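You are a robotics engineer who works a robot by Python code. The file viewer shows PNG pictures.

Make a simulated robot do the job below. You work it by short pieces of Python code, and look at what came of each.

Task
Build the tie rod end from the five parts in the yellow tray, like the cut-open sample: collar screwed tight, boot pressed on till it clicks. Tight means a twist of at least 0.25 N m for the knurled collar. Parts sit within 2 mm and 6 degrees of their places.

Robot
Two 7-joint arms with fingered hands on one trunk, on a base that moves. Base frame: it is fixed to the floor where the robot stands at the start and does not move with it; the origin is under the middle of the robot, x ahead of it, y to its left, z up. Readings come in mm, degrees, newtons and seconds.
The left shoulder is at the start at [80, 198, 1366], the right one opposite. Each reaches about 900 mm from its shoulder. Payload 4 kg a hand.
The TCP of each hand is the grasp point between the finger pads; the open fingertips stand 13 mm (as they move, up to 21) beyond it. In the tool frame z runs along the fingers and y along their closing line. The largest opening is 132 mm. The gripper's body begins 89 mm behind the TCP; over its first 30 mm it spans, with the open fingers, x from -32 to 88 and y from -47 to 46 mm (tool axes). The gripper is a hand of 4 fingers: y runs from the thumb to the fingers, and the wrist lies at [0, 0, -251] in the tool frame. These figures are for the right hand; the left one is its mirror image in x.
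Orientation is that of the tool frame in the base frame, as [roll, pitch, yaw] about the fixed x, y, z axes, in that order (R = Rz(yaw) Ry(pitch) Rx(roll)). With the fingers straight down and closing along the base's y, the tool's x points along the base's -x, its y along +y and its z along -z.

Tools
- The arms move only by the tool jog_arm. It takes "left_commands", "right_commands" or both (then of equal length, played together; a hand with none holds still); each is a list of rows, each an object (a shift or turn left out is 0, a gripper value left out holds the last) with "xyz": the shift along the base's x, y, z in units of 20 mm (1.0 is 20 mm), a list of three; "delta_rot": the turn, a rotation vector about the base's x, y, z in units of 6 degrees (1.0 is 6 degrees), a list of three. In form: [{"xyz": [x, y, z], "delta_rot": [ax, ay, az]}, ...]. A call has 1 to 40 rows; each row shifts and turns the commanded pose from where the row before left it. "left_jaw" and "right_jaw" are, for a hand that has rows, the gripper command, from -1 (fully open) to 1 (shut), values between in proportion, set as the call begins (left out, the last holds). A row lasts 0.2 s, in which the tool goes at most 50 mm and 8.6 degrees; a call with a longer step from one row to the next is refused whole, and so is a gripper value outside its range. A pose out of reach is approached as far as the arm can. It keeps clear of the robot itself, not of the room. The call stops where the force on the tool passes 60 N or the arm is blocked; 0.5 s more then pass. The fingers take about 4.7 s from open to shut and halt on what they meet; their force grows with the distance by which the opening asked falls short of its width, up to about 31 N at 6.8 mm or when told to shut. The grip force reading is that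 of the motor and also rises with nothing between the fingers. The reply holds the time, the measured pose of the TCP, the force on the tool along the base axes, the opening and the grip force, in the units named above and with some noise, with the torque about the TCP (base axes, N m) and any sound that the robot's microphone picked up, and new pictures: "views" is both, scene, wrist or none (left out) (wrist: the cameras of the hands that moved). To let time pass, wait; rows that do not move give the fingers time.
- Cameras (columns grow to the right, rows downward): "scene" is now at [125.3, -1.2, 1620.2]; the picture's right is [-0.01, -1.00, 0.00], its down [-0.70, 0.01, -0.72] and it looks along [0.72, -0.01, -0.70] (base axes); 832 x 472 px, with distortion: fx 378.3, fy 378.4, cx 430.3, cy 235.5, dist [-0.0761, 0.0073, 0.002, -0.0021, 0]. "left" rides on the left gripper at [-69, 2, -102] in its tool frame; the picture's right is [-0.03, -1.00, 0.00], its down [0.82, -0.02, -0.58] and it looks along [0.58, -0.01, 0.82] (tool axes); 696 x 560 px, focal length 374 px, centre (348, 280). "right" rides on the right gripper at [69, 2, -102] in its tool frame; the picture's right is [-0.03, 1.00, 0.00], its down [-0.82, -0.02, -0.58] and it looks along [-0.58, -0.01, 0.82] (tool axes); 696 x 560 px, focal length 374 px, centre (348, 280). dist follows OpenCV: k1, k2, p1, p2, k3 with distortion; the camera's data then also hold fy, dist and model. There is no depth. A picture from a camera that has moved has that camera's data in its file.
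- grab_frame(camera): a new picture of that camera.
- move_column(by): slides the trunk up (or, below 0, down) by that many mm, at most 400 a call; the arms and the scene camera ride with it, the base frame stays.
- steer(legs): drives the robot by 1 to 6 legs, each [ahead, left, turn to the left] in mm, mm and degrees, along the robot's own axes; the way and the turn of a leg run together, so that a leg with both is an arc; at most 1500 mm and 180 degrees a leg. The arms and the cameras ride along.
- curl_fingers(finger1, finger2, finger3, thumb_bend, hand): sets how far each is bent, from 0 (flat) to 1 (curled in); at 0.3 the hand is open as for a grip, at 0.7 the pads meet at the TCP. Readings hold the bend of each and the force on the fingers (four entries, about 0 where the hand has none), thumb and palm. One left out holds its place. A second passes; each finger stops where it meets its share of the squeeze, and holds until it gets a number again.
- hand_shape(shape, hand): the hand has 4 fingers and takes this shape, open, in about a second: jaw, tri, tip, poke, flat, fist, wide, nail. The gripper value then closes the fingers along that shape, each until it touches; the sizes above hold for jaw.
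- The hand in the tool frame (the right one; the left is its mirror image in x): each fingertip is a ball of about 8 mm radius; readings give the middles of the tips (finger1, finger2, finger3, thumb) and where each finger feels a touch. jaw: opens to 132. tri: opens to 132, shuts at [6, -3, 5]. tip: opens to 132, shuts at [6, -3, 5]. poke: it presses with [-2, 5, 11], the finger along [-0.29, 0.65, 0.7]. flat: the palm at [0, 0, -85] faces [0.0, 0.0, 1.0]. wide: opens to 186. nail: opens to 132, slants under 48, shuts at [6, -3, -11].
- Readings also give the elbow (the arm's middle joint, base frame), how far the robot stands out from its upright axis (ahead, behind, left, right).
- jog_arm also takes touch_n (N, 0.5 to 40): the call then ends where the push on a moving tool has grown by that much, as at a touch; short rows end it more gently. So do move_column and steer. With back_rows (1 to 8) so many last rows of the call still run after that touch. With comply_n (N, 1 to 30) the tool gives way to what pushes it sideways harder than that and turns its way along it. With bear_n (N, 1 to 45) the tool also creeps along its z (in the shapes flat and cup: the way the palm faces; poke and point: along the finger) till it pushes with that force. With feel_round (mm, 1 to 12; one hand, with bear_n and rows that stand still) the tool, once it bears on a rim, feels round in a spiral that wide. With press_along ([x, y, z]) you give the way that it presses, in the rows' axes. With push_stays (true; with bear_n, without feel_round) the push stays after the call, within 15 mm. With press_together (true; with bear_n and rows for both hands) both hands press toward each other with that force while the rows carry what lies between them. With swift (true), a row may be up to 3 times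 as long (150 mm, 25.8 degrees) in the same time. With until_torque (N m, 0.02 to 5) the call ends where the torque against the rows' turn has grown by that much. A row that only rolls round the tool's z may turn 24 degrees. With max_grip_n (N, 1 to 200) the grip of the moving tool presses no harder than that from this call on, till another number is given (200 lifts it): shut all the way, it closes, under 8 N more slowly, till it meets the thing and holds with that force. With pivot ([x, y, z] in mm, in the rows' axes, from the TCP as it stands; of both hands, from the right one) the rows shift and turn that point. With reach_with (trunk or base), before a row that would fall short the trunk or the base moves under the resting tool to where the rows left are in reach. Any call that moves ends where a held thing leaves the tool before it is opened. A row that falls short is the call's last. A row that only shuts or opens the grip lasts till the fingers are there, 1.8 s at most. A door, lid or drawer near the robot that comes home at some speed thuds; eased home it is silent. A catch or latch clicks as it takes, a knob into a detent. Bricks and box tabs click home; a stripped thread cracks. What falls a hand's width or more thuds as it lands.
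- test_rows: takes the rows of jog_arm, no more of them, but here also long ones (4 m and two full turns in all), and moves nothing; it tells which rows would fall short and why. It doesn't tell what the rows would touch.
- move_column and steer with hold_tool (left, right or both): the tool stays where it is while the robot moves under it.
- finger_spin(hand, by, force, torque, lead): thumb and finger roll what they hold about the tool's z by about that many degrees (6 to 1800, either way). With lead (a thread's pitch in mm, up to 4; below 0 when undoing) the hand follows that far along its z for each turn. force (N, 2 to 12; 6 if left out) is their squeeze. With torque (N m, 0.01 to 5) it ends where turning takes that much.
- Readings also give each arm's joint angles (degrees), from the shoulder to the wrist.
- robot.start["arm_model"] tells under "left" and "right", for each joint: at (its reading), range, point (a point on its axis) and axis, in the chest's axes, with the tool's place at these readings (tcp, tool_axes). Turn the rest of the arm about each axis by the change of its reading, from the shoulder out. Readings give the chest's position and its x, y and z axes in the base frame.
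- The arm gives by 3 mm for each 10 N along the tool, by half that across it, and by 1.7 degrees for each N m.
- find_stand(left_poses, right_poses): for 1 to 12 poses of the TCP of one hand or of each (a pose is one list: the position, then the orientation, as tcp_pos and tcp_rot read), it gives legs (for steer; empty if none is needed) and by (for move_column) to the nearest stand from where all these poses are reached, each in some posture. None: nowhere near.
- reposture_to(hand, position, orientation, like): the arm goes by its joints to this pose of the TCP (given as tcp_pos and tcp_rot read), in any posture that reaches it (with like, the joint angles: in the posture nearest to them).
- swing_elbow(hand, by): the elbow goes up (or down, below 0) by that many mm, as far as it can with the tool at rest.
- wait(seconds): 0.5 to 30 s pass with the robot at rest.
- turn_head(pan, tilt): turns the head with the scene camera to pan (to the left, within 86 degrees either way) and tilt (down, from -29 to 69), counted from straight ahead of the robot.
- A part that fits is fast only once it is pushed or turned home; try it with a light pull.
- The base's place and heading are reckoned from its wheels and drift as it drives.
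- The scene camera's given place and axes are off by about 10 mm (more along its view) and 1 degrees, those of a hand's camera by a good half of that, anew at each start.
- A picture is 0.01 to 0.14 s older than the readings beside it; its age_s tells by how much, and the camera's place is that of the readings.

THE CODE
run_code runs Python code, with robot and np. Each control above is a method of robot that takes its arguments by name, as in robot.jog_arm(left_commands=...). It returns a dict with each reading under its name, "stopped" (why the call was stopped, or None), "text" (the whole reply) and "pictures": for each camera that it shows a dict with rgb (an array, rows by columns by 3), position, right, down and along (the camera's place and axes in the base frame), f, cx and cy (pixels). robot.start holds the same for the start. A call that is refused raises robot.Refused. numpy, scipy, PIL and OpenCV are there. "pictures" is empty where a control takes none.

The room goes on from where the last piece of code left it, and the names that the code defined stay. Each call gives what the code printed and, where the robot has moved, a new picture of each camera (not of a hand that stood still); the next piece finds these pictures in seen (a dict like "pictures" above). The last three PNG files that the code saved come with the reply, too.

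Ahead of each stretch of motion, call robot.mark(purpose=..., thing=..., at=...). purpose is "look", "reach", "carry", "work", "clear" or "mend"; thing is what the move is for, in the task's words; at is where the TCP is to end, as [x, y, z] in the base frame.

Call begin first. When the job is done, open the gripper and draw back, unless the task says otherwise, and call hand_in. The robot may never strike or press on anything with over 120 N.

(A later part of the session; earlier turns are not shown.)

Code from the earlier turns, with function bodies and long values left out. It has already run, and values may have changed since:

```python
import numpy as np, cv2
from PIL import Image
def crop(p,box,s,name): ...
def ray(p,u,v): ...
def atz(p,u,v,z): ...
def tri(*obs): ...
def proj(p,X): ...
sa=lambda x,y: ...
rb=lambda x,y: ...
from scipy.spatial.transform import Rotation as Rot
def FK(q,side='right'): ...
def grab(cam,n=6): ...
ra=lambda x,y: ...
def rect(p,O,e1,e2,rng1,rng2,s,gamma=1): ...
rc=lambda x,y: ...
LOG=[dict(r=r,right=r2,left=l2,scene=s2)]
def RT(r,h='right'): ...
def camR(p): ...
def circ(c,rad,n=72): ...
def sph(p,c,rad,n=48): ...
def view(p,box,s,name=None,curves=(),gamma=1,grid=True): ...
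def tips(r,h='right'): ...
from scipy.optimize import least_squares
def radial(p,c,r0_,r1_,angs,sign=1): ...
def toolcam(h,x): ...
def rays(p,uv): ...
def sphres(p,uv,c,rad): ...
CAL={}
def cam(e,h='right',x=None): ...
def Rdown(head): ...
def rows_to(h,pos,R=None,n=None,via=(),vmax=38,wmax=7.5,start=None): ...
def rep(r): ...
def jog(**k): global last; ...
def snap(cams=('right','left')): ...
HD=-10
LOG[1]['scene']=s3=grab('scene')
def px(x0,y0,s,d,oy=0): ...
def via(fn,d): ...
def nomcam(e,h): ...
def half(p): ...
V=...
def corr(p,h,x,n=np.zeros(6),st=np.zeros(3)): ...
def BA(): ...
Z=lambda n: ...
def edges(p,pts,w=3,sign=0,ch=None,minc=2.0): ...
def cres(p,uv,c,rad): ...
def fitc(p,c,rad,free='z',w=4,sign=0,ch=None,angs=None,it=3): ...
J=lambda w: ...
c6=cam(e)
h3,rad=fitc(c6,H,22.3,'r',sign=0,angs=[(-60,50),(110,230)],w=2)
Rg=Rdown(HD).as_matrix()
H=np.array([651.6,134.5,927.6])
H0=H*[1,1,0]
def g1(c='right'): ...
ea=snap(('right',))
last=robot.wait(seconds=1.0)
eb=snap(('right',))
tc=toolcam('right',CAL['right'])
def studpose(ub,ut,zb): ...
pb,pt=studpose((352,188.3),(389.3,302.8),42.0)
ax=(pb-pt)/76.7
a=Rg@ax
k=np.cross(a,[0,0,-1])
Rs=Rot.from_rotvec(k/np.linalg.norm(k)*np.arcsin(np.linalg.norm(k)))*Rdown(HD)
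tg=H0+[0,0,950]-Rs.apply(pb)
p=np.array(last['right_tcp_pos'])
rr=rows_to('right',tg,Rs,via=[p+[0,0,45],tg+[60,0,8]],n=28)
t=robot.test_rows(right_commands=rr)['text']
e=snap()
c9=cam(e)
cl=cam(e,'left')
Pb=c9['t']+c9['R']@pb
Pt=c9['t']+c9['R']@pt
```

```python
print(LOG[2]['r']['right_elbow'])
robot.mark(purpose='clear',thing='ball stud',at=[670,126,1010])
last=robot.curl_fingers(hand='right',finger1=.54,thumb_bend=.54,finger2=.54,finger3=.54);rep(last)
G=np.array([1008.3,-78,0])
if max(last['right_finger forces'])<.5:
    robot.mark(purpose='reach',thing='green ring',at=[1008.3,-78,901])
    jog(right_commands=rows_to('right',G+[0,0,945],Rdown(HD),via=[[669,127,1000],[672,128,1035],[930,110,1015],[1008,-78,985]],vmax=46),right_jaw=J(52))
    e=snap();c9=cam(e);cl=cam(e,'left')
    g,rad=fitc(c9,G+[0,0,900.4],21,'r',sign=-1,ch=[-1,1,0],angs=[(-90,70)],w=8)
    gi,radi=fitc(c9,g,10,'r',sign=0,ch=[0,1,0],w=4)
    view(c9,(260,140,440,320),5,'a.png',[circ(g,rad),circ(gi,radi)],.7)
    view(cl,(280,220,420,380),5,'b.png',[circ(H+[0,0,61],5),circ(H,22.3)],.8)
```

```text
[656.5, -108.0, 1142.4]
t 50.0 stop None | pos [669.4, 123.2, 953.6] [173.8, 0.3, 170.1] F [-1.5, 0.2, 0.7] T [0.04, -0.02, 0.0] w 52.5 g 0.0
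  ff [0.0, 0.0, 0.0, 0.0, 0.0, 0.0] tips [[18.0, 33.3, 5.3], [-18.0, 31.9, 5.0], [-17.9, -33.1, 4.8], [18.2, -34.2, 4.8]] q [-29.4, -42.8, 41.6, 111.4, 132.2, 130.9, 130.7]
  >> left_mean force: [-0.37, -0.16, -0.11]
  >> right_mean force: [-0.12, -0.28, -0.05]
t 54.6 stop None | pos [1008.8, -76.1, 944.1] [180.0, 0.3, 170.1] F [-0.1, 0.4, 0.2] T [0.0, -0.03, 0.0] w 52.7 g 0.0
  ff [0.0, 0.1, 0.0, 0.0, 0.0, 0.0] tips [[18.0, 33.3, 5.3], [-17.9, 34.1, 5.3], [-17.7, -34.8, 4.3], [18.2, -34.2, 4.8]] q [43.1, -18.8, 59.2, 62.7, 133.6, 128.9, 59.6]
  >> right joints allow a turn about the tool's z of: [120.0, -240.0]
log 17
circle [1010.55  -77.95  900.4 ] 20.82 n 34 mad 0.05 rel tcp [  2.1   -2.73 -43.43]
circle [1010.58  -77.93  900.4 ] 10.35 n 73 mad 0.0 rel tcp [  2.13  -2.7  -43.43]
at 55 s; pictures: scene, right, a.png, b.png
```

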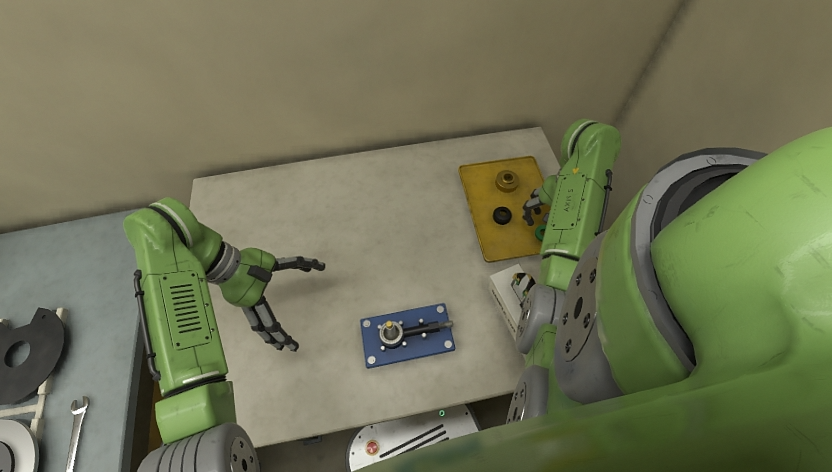

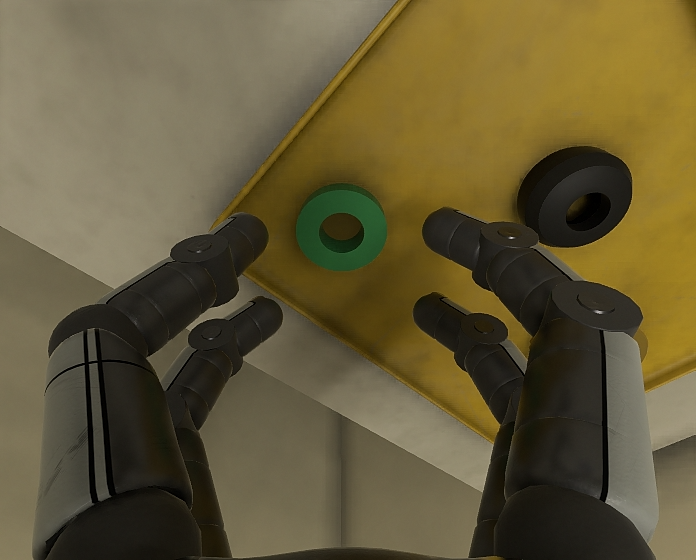

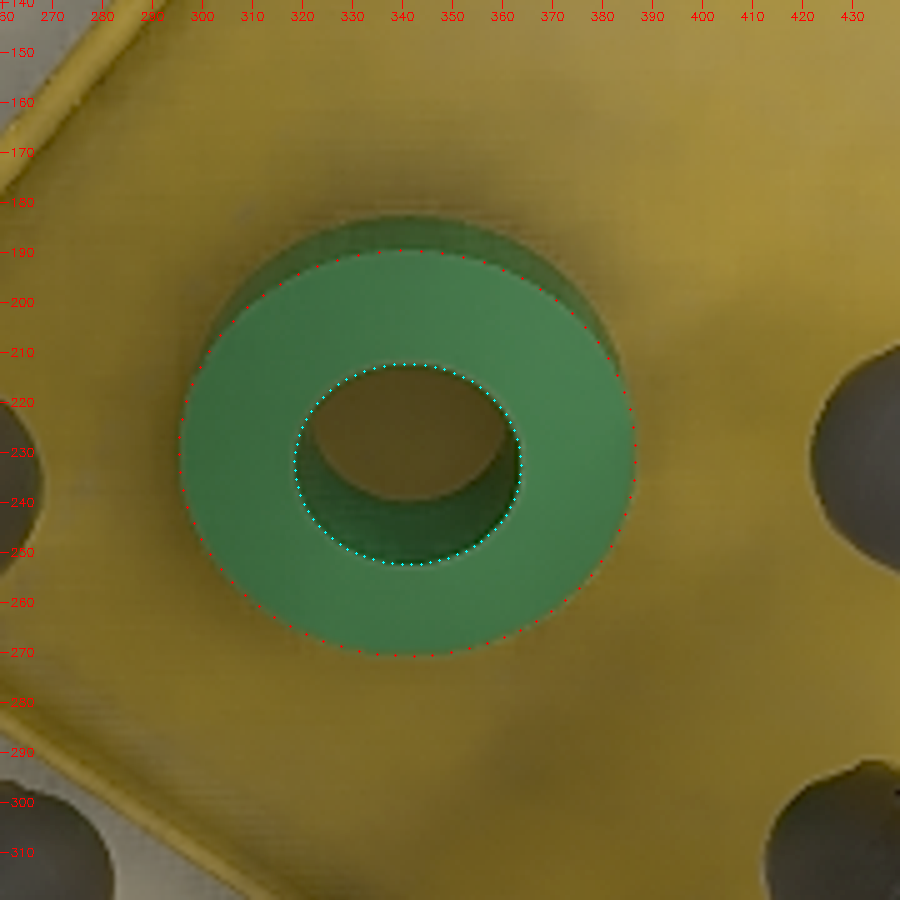

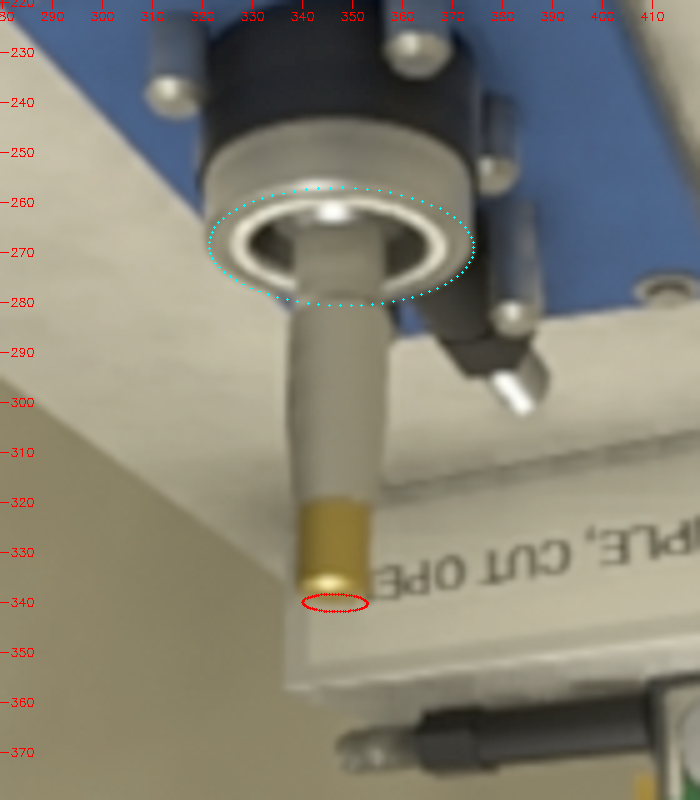

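```python
for z in (888,892):
    for a,b in (((243,272),(420,390)),((240,197),(380,30))):
        A,B=atz(c9,*a,z),atz(c9,*b,z);n=np.cross(B-A,[0,0,1]);n/=np.linalg.norm(n)
        print(z,abs((g-A)@n),[round(abs((g+Rg@[x,y,0]-A)@n),1) for x in (18,-18) for y in (28,-28)])
V.append(('right',2,nomcam(LOG[17],'right'),dict(green=tuple(proj(c9,g)[0]),boot=(588,211))))
V.append(('right',2,nomcam(LOG[6],'right'),dict(collar=(183.7,203.5),ball=(346.7,150.8))))
V.append(('right',2,nomcam(LOG[3],'right'),dict(B=(355.5,62.5),A=(451,166),boot=(317.5,512))))
V.append(('right',2,nomcam(LOG[15],'right'),dict(A=(448.5,127),D=(176,243),boot=(312.5,505),collar=(349,541.5))))
V.append(('right',2,nomcam(LOG[5],'right'),dict(H=tuple(proj(c6,h3)[0]),B=(358,73.5),A=(466.5,188.5))))
C2,X2=BA()
```

```text
888 57.532194804420655 [np.float64(90.0), np.float64(50.9), np.float64(64.2), np.float64(25.1)]
888 42.415037215405185 [np.float64(49.5), np.float64(9.9), np.float64(74.9), np.float64(35.3)]
892 54.63528681998543 [np.float64(87.1), np.float64(48.0), np.float64(61.3), np.float64(22.2)]
892 42.72893140029011 [np.float64(49.8), np.float64(10.2), np.float64(75.3), np.float64(35.6)]
scene 2 {'A': 0.1, 'B': 0.2, 'C': 0.3, 'D': 0.2, 'H': 0.1, 'cup': 0.2, 'T3': 0.4, 'ball': 0.6, 'top': 0.1, 'collar': 0.4, 'green': 0.9} [ 0.1   0.07 -0.08  0.02  0.01 -0.  ]
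right 1 {'B': 0.6, 'D': 0.1, 'C': 0.2, 'H': 1.4, 'cup': 0.3, 'boot': 0.2, 'collar': 0.3, 'green': 0.4, 'ball': 0.4, 'top': 0.3, 'T1': 0.3, 'T2': 0.2, 'T3': 0.7, 'B1': 0.8} [ 0.19  0.06 -0.16  0.02  0.05  0.08]
left 1 {'A': 0.3, 'B': 0.7, 'H': 1.3} [-0.2   0.01 -0.16 -0.   -0.04  0.01]
left 2 {'A': 0.1, 'B': 0.1, 'C': 0.1} [-0.17 -0.02  0.   -0.02 -0.03  0.01]
scene 1 {'A': 0.2, 'B': 0.1, 'C': 0.1, 'D': 0.2, 'H': 0.2} [ 0.   -0.03 -0.03 -0.01  0.   -0.02]
left 2 {'A': 0.1, 'B': 0.2, 'C': 0.2, 'H': 0.2, 'T1': 0.3, 'T3': 0.6, 'T4': 0.4, 'B1': 1.4} [ 0.26  0.05  0.05 -0.02  0.09 -0.01]
right 2 {'cup': 0.3, 'collar': 0.6, 'boot': 0.1} [ 0.01  0.26  0.11 -0.04  0.04 -0.05]
right 2 {'cup': 0.3, 'collar': 0.5, 'T4': 0.1, 'top': 0.2} [ 0.15 -0.03 -0.19  0.03 -0.01 -0.01]
scene 0 {'A': 0.2, 'B': 0.1, 'C': 0.1, 'D': 0.4, 'H': 0.2, 'cup': 0.3, 'T1': 0.7, 'T2': 0.3, 'T3': 0.7, 'green': 0.1, 'collar': 0.2, 'boot': 0.8, 'ball': 0.1, 'top': 0.3, 'B1': 0.6} [-0.14 -0.    0.08  0.   -0.    0.01]
right 0 {'T1': 0.4, 'T2': 0.4, 'B1': 1.3, 'green': 0.2} [ 0.12  0.01  0.16 -0.07 -0.    0.  ]
right 2 {'green': 0.1, 'boot': 0.1} [-0.1  -0.2  -0.16  0.01 -0.02  0.  ]
right 2 {'collar': 0.5, 'ball': 0.3} [-0.05 -0.22  0.31 -0.01 -0.03 -0.01]
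right 2 {'B': 0.3, 'A': 0.5, 'boot': 0.6} [ 0.2  -0.15  0.01  0.01 -0.04  0.05]
right 2 {'A': 0.3, 'D': 0.3, 'boot': 1.0, 'collar': 0.4} [-0.44  0.03  0.05 -0.01  0.03 -0.09]
right 2 {'H': 0.2, 'B': 0.2, 'A': 0.2} [0.02 0.16 0.02 0.   0.   0.01]
{'right': array([ 9.41, -0.21, -7.09,  0.15,  0.31,  0.02]), 'left': array([-5.54,  3.64, -9.21,  0.03,  0.07, -0.16]), 'scene': array([ 3.09, -5.47, -3.95,  0.57,  0.86, -0.51])} {'right': array([0.42, 0.45, 0.54, 0.13, 0.15, 0.1 ]), 'left': array([0.53, 0.59, 0.55, 0.19, 0.17, 0.13]), 'scene': array([4.58, 3.84, 2.02, 0.24, 0.3 , 0.17])} [array([-2.28,  0.48, -0.17]), array([-0.57,  2.51, -0.16]), array([0., 0., 0.])] 7.994667118581629
A [653.52 195.12 893.58] [0.53 0.51 0.85]
B [593.74 151.86 893.57] [0.5  0.54 0.86]
B1 [ 712.07 -139.26  881.22] [1.28 1.16 2.06]
C [743.67  70.33 893.56] [0.73 0.66 0.87]
D [683.95  27.35 893.56] [0.68 0.66 0.86]
H [651.92 134.61 927.32] [0.61 0.56 0.93]
T1 [ 710.76 -137.93  939.61] [1.07 0.91 1.51]
T2 [ 761.48 -183.69  938.5 ] [1.56 1.14 1.88]
T3 [835.87   1.   938.23] [1.29 0.9  1.45]
T4 [888.42 -44.47 938.29] [0.75 1.   1.85]
ball [1112.28  139.67  896.07] [1.09 0.73 1.9 ]
boot [1017.6    27.43  906.09] [0.97 0.64 1.13]
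collar [1119.25   48.45  909.95] [1.07 0.75 1.26]
cup [946.59  -2.54 914.02] [1.1  0.61 1.65]
green [1011.51  -78.48  897.91] [1.42 0.74 1.93]
top [1112.18  139.84  971.12] [1.15 0.77 1.19]
at 55 s; pictures: none, as the robot has not moved
```

```python
CAL['right']=C2['right'];CAL['left']=C2['left'];tc=toolcam('right',CAL['right'])
HD=14
jog(right_commands=rows_to('right',[1011.2,-78.1,899.8],Rdown(HD),n=6,start=c9['t']),right_jaw=J(42))
e=snap(('right',));c9=cam(e)
g,rad=fitc(c9,[1011.2,-78.1,898.8],10.4,'r',sign=0,ch=[0,1,0],w=7)
view(c9,(240,180,460,370),4.5,'a.png',[circ(g,rad),circ(g,rad*2.012),circ(g-[0,0,8.5],rad*2.012)],.7)
```

```text
t 56.3 stop None | pos [1011.8, -79.4, 899.0] [179.9, -0.3, -166.2] F [0.1, 0.4, -0.6] T [-0.01, -0.03, 0.02] w 42.6 g 0.1
  ff [0.1, 0.1, 0.1, 0.0, 0.0, 0.1] tips [[17.6, 29.1, 4.5], [-17.7, 29.0, 4.7], [-17.9, -28.9, 4.3], [17.8, -28.4, 4.9]] q [43.9, -16.2, 54.1, 58.5, 139.7, 119.0, 41.0]
  >> right joints allow a turn about the tool's z of: [140.0, -220.0]
log 18
circle [1011.11  -78.41  898.8 ] 10.4 n 73 mad 0.04 rel tcp [-0.41  1.5  -0.2 ]
at 56 s; pictures: scene, right, a.png
```

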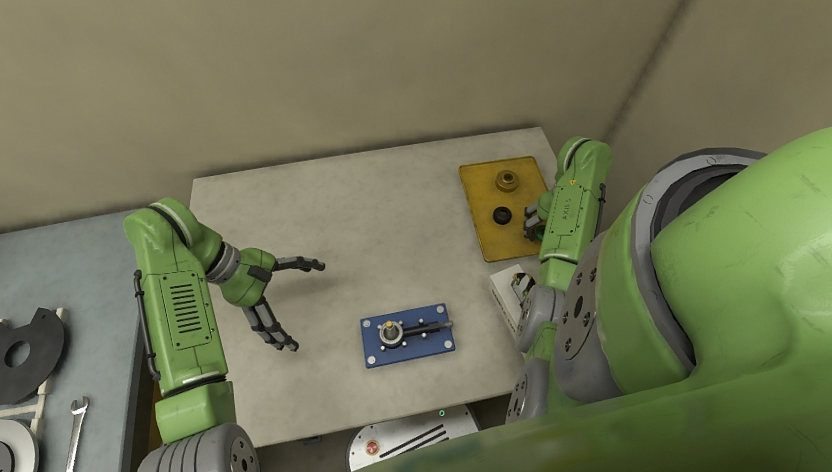

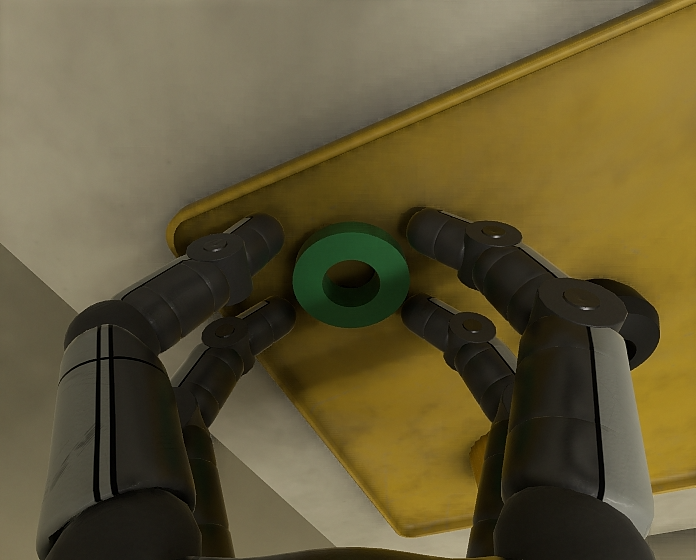

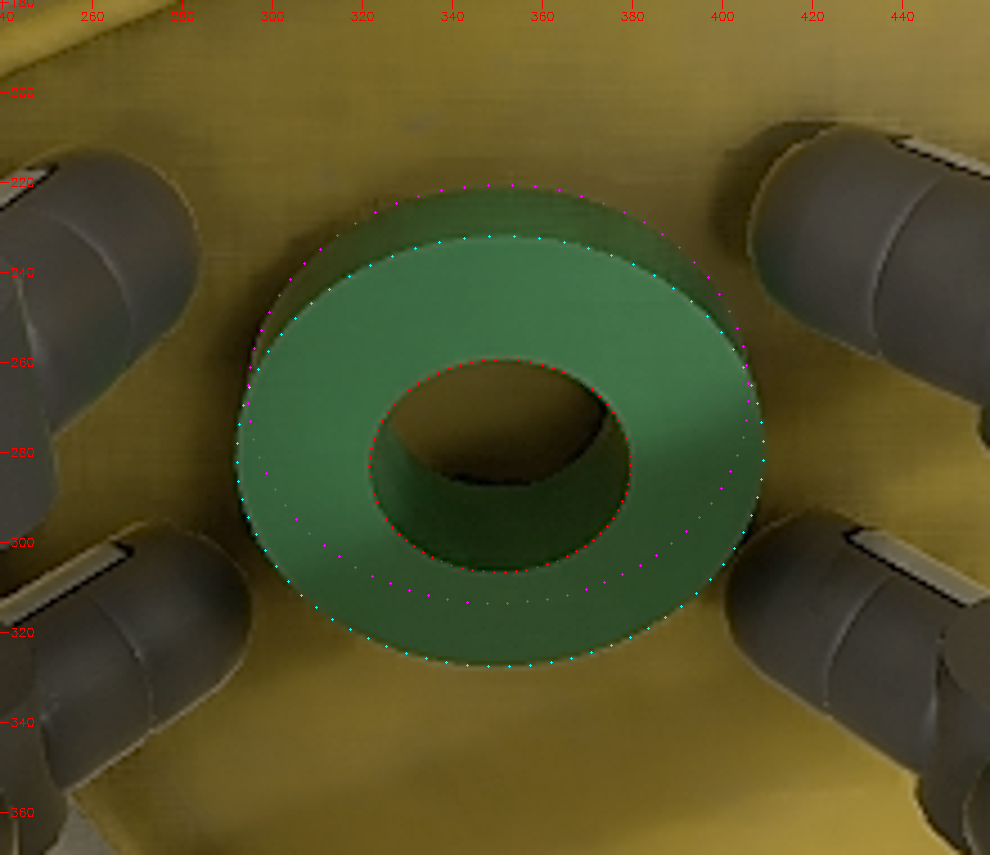

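```python
jog(right_commands=Z(1),right_jaw=1,max_grip_n=8)
if sum(f>2 for f in last['right_finger forces'])==4:
    p=np.array(last['right_tcp_pos'])
    robot.mark(purpose='carry',thing='green ring',at=[651.7,134.5,937])
    jog(right_commands=rows_to('right',H0+[0,0,1012],Rdown(HD),via=[p+[0,0,75],[940,120,1020],[670,134,1032]],vmax=42,start=c9['t']))
e=snap();c9=cam(e);cl=cam(e,'left')
g,rad=fitc(c9,c9['t']+[0,0,-.3],10.45,'z',sign=0,ch=[0,1,0],w=7)
view(c9,(260,160,440,350),5,'a.png',[circ(g,rad),circ(g,rad*2.012),circ(H0+[0,0,987.5],5),circ(H,22.3)],.7)
view(cl,(280,240,420,410),5,'b.png',[circ(g,rad*2.012),circ(g-[0,0,15.5],14.5),circ(H0+[0,0,987.5],5),circ(H,22.3)],.8)
```

```text
t 57.6 stop None | pos [1011.7, -79.5, 899.0] [179.9, -0.2, -166.3] F [0.2, 0.7, -0.2] T [0.01, -0.02, 0.0] w 25.1 g 8.1
  ff [7.7, 6.7, 7.7, 0.0, 6.2, 0.0] tips [[17.2, 17.9, 3.7], [-18.0, 17.3, 3.6], [-17.9, -18.0, 5.3], [19.5, -18.9, 4.2]] q [43.9, -16.2, 54.1, 58.5, 139.7, 119.0, 41.1]
  >> left_mean force: [0.0, 0.16, -0.07]
  >> right_mean force: [-0.1, -0.23, 0.16]
  >> right_touch: [[15.2, 14.3, 4.3], [-14.4, 13.8, 3.7], [-16.2, -14.4, 4.8], [13.7, -16.3, 3.9]]
  >> right joints allow a turn about the tool's z of: [140.0, -220.0]
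t 62.2 stop None | pos [651.7, 135.5, 1014.5] [-179.8, -0.1, -165.9] F [-0.3, 0.2, -0.8] T [0.01, 0.03, 0.0] w 24.9 g 6.0
  ff [8.1, 7.9, 7.3, 0.0, 6.2, 0.1] tips [[17.2, 17.9, 3.7], [-18.2, 17.8, 5.2], [-17.9, -18.0, 5.3], [19.5, -18.9, 4.2]] q [-34.1, -45.1, 62.9, 99.6, 107.8, 161.7, 86.9]
  >> right_touch: [[14.3, 14.2, 4.1], [-14.1, 14.3, 4.1], [-14.0, -14.3, 5.1], [14.4, -15.0, 4.1]]
  >> right joints allow a turn about the tool's z of: [80.0, -280.0]
log 19
circle [ 651.62  136.   1013.71] 10.45 n 68 mad 0.05 rel tcp [ 0.53  0.16 -0.45]
at 62 s; pictures: scene, right, a.png, b.png
```

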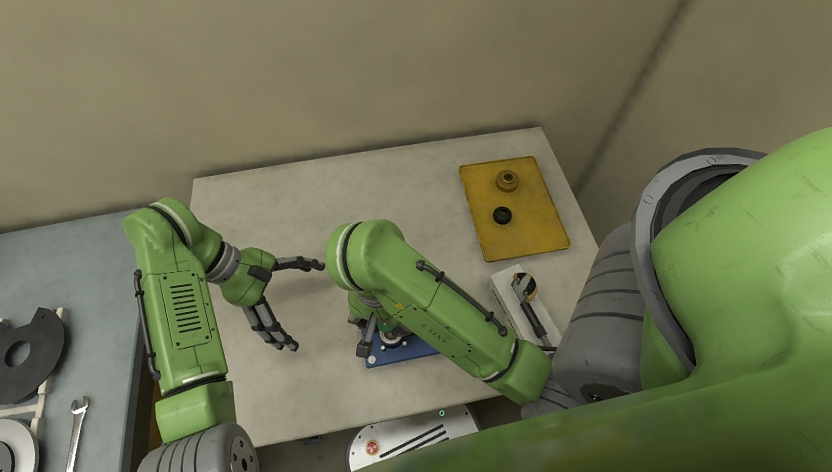

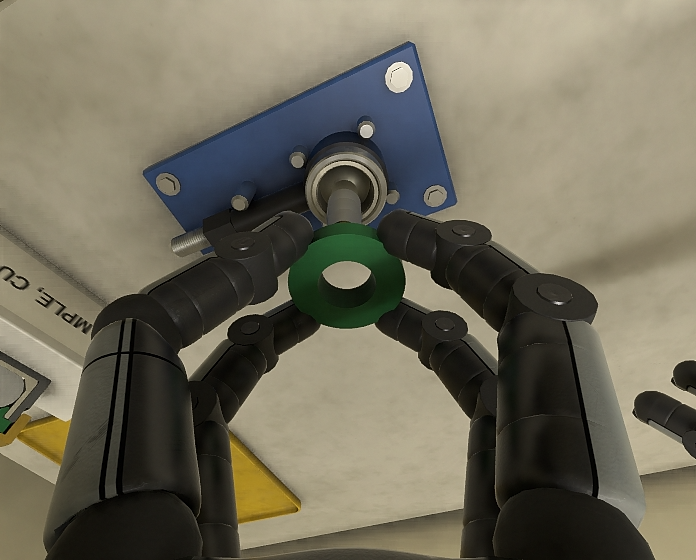

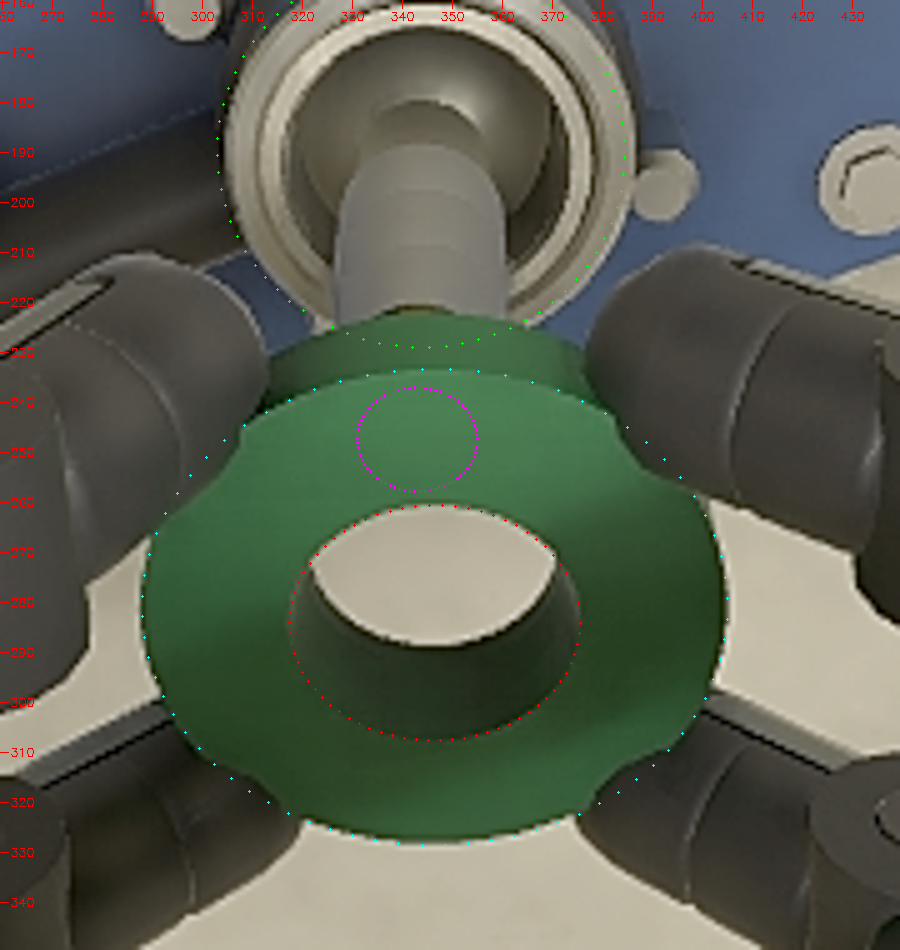

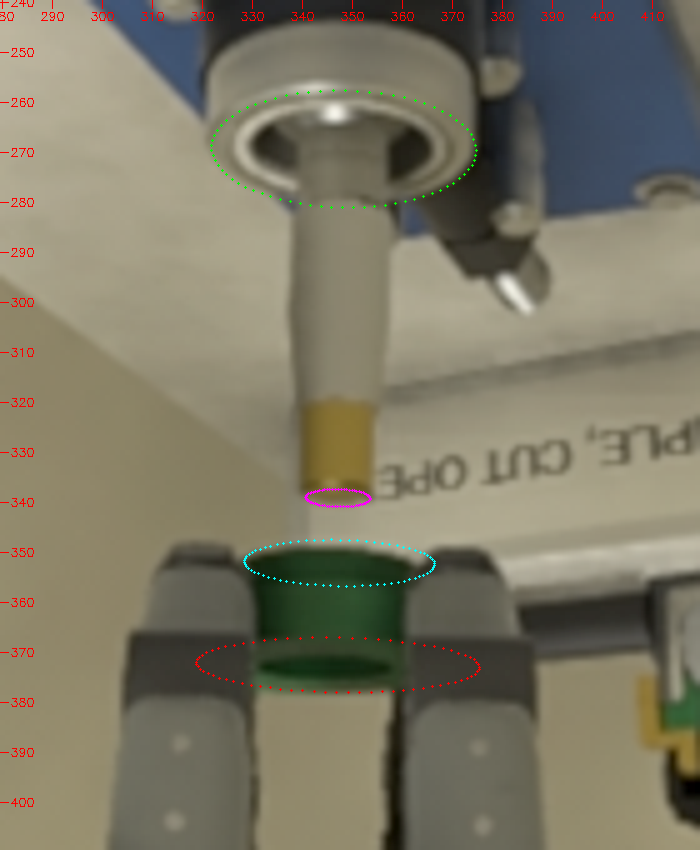

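```python
jog(right_commands=[{'xyz':[0,-.015,-.25]}]*3+[{'xyz':[0,0,-.25]}]*10+[{'xyz':[0,0,-.14]}]*3,touch_n=4)
e=snap();c9=cam(e);cl=cam(e,'left')
g=c9['t']+[.5,.16,-.45]
view(c9,(260,160,440,380),4.5,'a.png',[circ(g,rad*2.012),circ(H0+[0,0,987.5],5),circ(H,22.3)],.7)
view(cl,(280,220,420,360),6,'b.png',[circ(g,rad*2.012),circ(H0+[0,0,987.5],5),circ(H,22.3)],.8)
```

```text
t 66.4 stop stopped in row 16 (right hand): the force on the tool changed by as much as was asked; the commanded pose now lies on the row's line, as far along as the tool got | pos [651.9, 134.1, 940.9] [-180.0, 0.0, -165.8] F [-0.1, 0.3, 1.3] T [0.03, -0.03, 0.03] w 24.8 g 8.3
  ff [10.9, 11.4, 10.0, 0.0, 7.7, 0.1] tips [[17.2, 17.9, 3.7], [-17.6, 16.7, 4.3], [-17.9, -18.0, 5.3], [18.6, -19.1, 3.7]] q [-33.9, -37.7, 43.8, 102.6, 126.5, 139.3, 105.3]
  >> right_touch: [[15.0, 13.8, 4.3], [-15.0, 13.9, 5.7], [-14.8, -13.7, 4.5], [14.4, -15.2, 3.0]]
  >> right joints allow a turn about the tool's z of: [70.0, -290.0]
  >> stopped in row 16 (right hand): the force on the tool changed by as much as was asked; the commanded pose now lies on the row's line, as far along as the tool got
log 20
at 66 s; pictures: scene, right, a.png, b.png
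```

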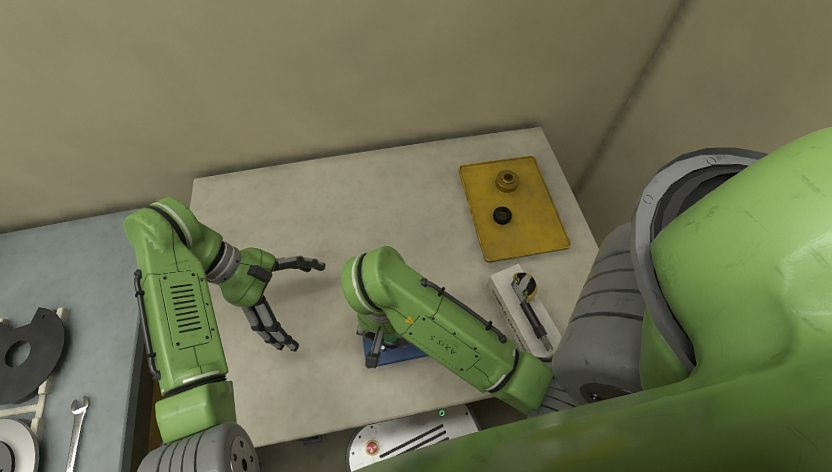

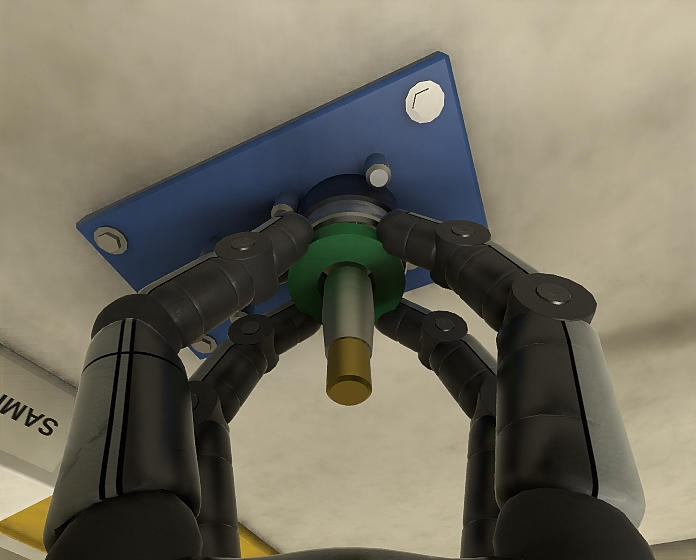

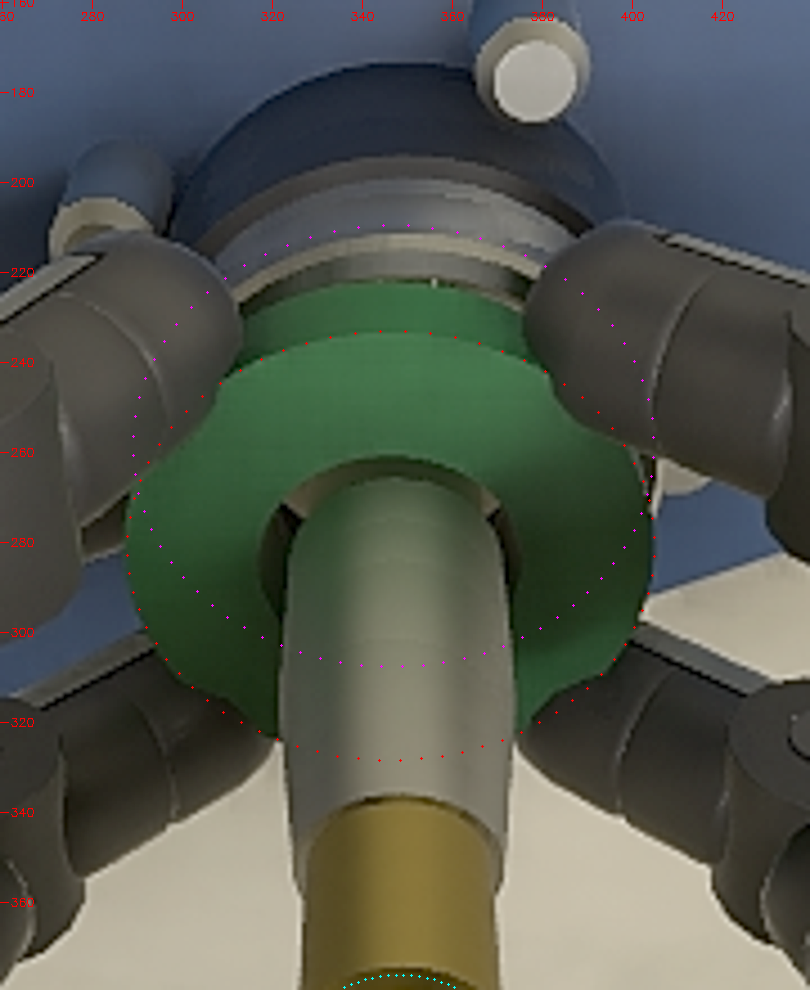

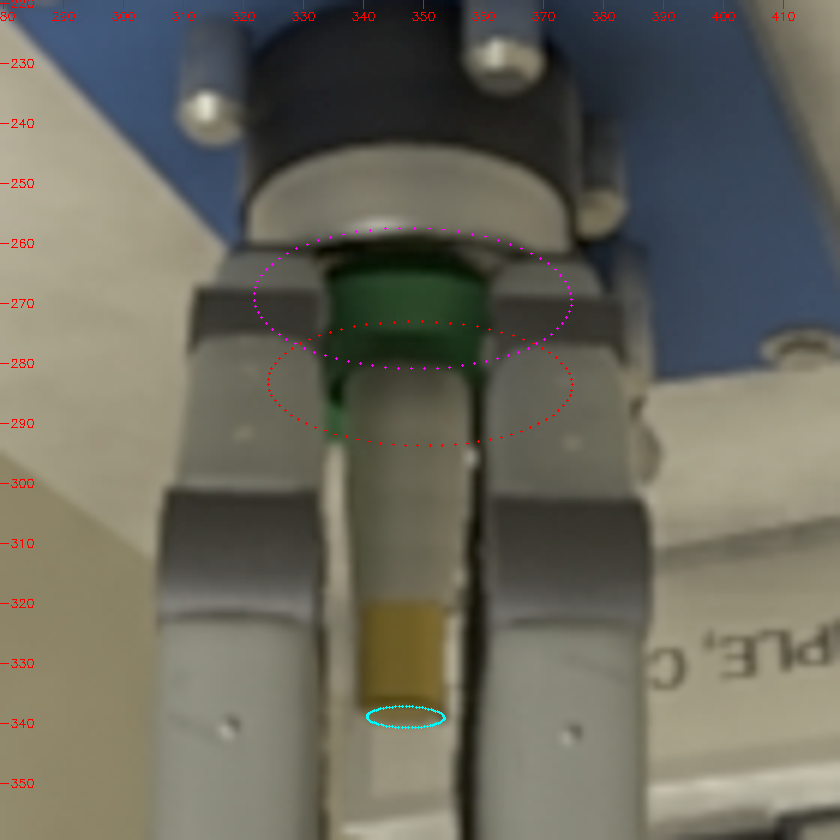

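```python
robot.mark(purpose='clear',thing='green ring',at=[651.7,134.5,1010])
jog(right_commands=Z(1),right_jaw=J(40))
e=snap();c9=cam(e);cl=cam(e,'left')
g,_=fitc(c9,H0+[0,0,936],21.03,'z',sign=0,ch=[0,1,0],w=4,angs=[(60,330)])
view(c9,(260,160,440,380),4.5,'a.png',[circ(g,21.03),circ(H,22.3)],.7)
view(cl,(280,220,420,360),6,'b.png',[circ(H0+[0,0,936],21)],.8)
```

```text
t 68.4 stop None | pos [651.3, 132.0, 940.7] [-179.9, -0.1, -165.8] F [0.5, 0.2, 0.0] T [0.02, 0.0, -0.01] w 40.8 g 0.0
  ff [0.0, 0.0, 0.1, 0.0, 0.0, 0.1] tips [[18.2, 26.6, 5.0], [-17.7, 28.0, 4.9], [-17.9, -28.1, 5.0], [18.7, -28.3, 5.4]] q [-33.9, -37.6, 43.7, 102.5, 126.6, 139.3, 105.3]
  >> left_mean force: [0.08, -0.03, -0.04]
  >> right_mean force: [0.05, -0.05, 0.64]
  >> right joints allow a turn about the tool's z of: [70.0, -290.0]
log 21
circle [651.84 133.79 935.6 ] 21.03 n 52 mad 0.04 rel tcp [ 0.9   0.57 -4.94]
at 68 s; pictures: scene, right, a.png, b.png
```

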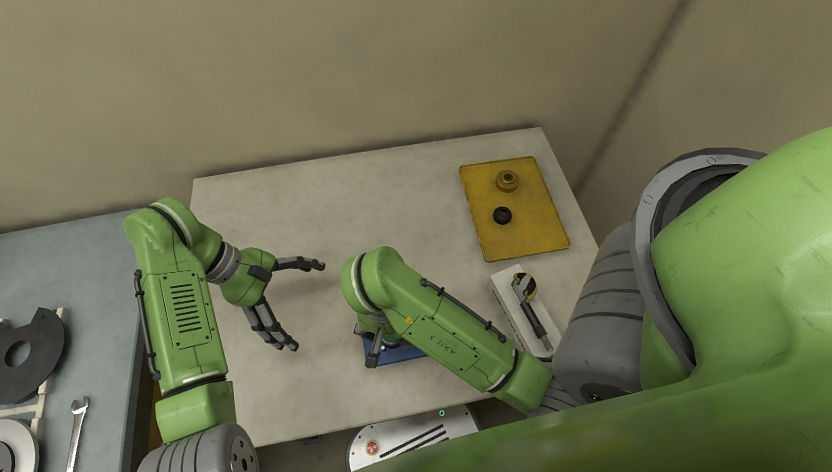

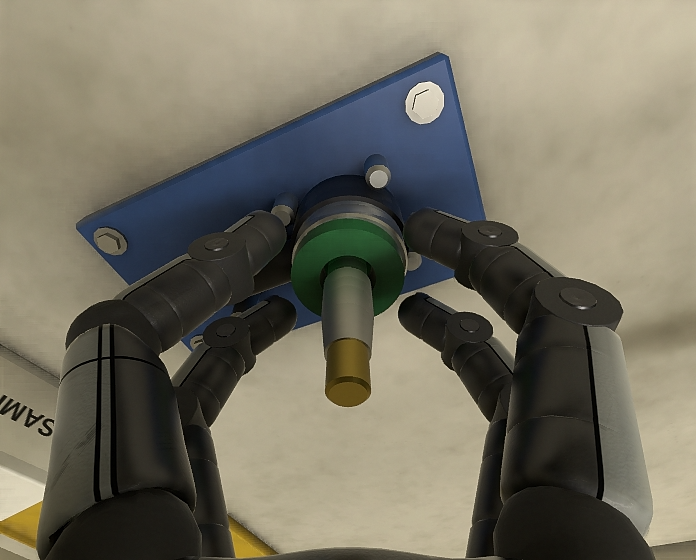

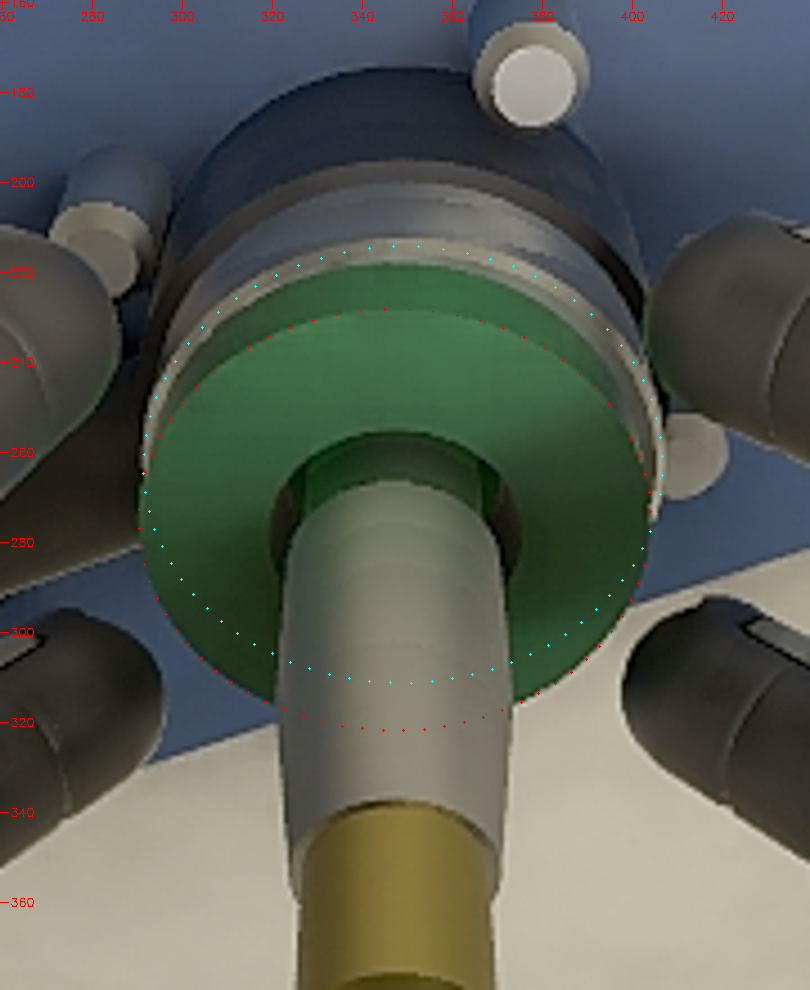

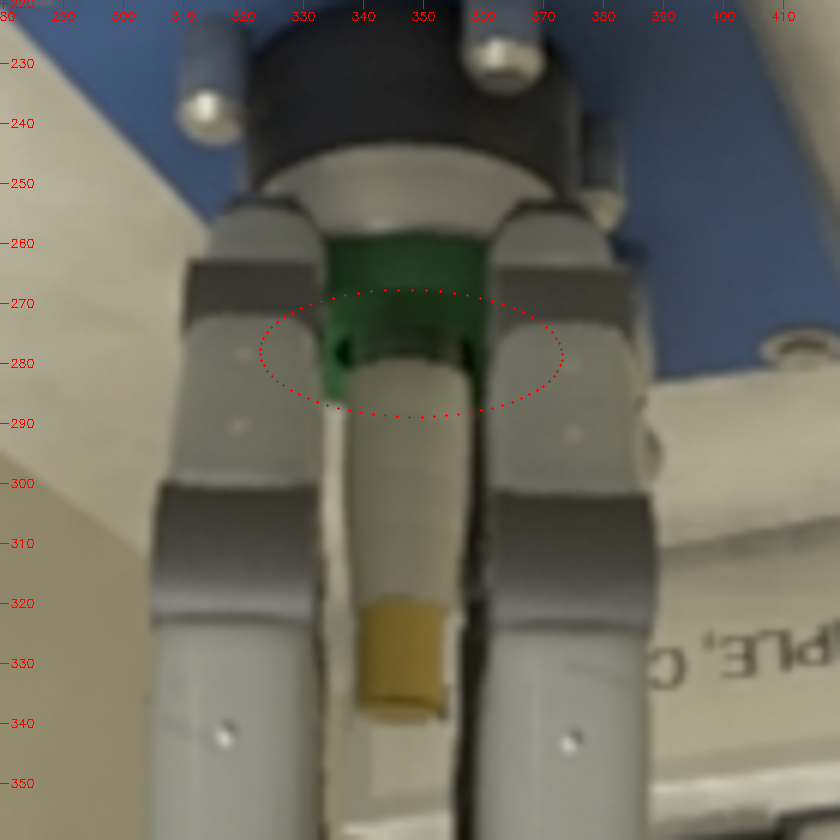

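```python
sc=corr(half(s3),'scene',C2['scene']);c19=cam(LOG[19])
print('tall pin',tri((sc,350+371/5-.5,135+996/5-.5),(c19,239.5,204)),'short pin',tri((sc,350+272/5-.5,135+1041/5-.5),(c19,297,160.5)))
def spin(rows,deg,ramp=3):
    n=len(rows);w=np.minimum(1,np.minimum(np.arange(n)+.7,n-np.arange(n)-.3)/ramp);w=w/w.sum()*deg
    assert np.abs(w).max()<8.5,np.abs(w).max()
    for r_,a in zip(rows,w): r_['delta_rot']=[0,0,float(a/6)]
    return rows
COL=np.array([1119.0,49,0])
rr=spin(rows_to('right',COL+[0,0,945],None,via=[[651.5,134,1000],[655,134,1040],[1060,70,1010],[1119,49,985]],n=21,start=c9['t']),120)
t=robot.test_rows(right_commands=rr)['text'];print(t)
if t.startswith('every'):
    robot.mark(purpose='reach',thing='knurled collar',at=[1119,49,900])
    jog(right_commands=rr,right_jaw=J(66))
    e=snap();c9=cam(e);cl=cam(e,'left')
    k,radk=fitc(c9,COL+[0,0,910.5],12,'r',sign=1,w=6)
    view(c9,(260,130,440,310),5,'a.png',[circ(k,radk),circ(k-[0,0,8],29),circ(k-[0,0,27.5],29)],.7)
    view(cl,(280,220,420,360),6,'b.png',[circ(H0+[0,0,935.8],21)],.8)
```

```text
tall pin (array([676.13,  76.76, 916.66]), [0.396389922231088, 0.39638992223116964]) short pin (array([646.04, 105.52, 908.14]), [0.43056706020356217, 0.4305670602034609])
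right hand would fall short: row 11 (row 11: the arm would meet the robot's body; short by 28.0 mm and 4.0 degrees; another posture of the arm reaches the last pose; with reach_with the robot looks for a place from which the rows are in reach)
right fingertips at the last pose, as now bent (base frame): [[1113.0, 18.0, 940.0], [1087.0, 43.0, 940.0], [1127.0, 82.0, 940.0], [1153.0, 55.0, 940.0]]
at 68 s; pictures: scene
```

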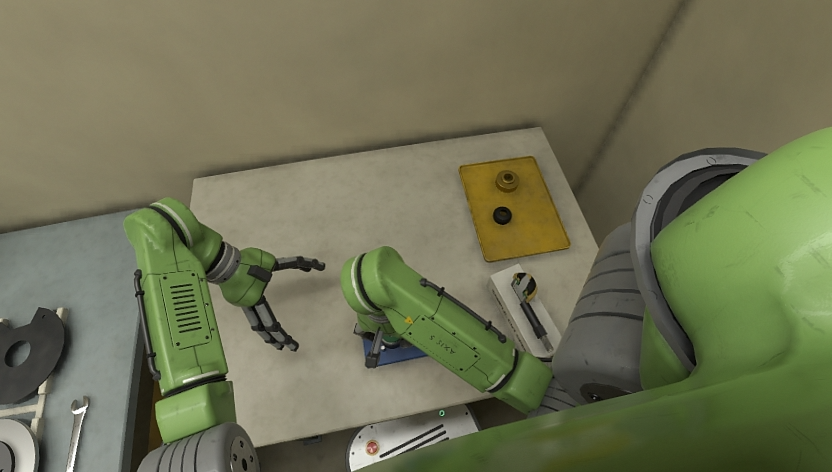

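```python
def tst(rr): return robot.test_rows(right_commands=rr)['text'].split('\n')[0][:260]
print(c9['t']+20*np.cumsum([a['xyz'] for a in rr],0)[8:13])
print('spin here',tst([{'delta_rot':[0,0,1.4]}]*33))
print('spin high',tst([{'xyz':[0,0,1.8]}]*2+[{'delta_rot':[0,0,1.4]}]*32))
for vs in ([[651.5,134,1000],[655,134,1025],[950,130,1005],[1119,49,985]],[[651.5,134,1000],[655,134,1025],[760,134,1015],[950,110,985],[1119,49,975]]):
    for d in (0,60,120):
        print(d,tst(spin(rows_to('right',COL+[0,0,945],None,via=vs,n=21,start=c9['t']),d)))
```

```text
[[ 803.01  110.6  1028.62]
 [ 844.54  104.05 1025.96]
 [ 886.41   97.4  1022.8 ]
 [ 927.86   90.67 1019.42]
 [ 968.11   83.94 1015.78]]
spin here every row is in reach
spin high every row is in reach
0 every row is in reach
60 every row is in reach
120 every row is in reach
0 every row is in reach
60 every row is in reach
120 every row is in reach
at 68 s; pictures: scene
```

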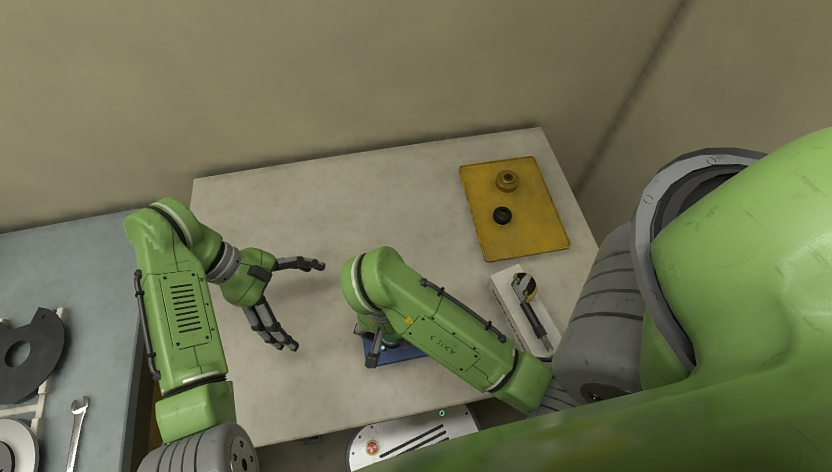

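```python
rr=spin(rows_to('right',COL+[0,0,945],None,via=vs,n=21,start=c9['t']),120)
robot.mark(purpose='reach',thing='knurled collar',at=[1119,49,900])
jog(right_commands=rr,right_jaw=J(66))
e=snap();c9=cam(e);cl=cam(e,'left')
k,radk=fitc(c9,COL+[0,0,910.5],12,'r',sign=1,w=6)
view(c9,(260,130,440,310),5,'a.png',[circ(k,radk),circ(k-[0,0,8],29),circ(k-[0,0,27.5],29)],.7)
view(cl,(280,220,420,360),6,'b.png',[circ(H0+[0,0,935.8],21)],.8)
```

```text
t 73.7 stop None | pos [1118.9, 49.0, 945.0] [-179.9, 0.3, -45.9] F [-0.3, -0.1, 0.0] T [-0.01, -0.04, -0.01] w 65.1 g 0.1
  ff [0.0, 0.0, 0.1, 0.0, 0.0, 0.0] tips [[18.1, 40.4, 5.1], [-18.4, 40.7, 5.5], [-18.0, -41.3, 4.4], [18.8, -41.2, 4.9]] q [30.9, 17.3, 49.1, 24.1, 144.9, 109.9, -61.4]
  >> right joints allow a turn about the tool's z of: [240.0, -110.0]
log 22
circle [1117.97   49.35  910.5 ] 11.93 n 73 mad 0.04 rel tcp [ -1.3   -0.07 -34.92]
at 74 s; pictures: scene, right, a.png, b.png
```

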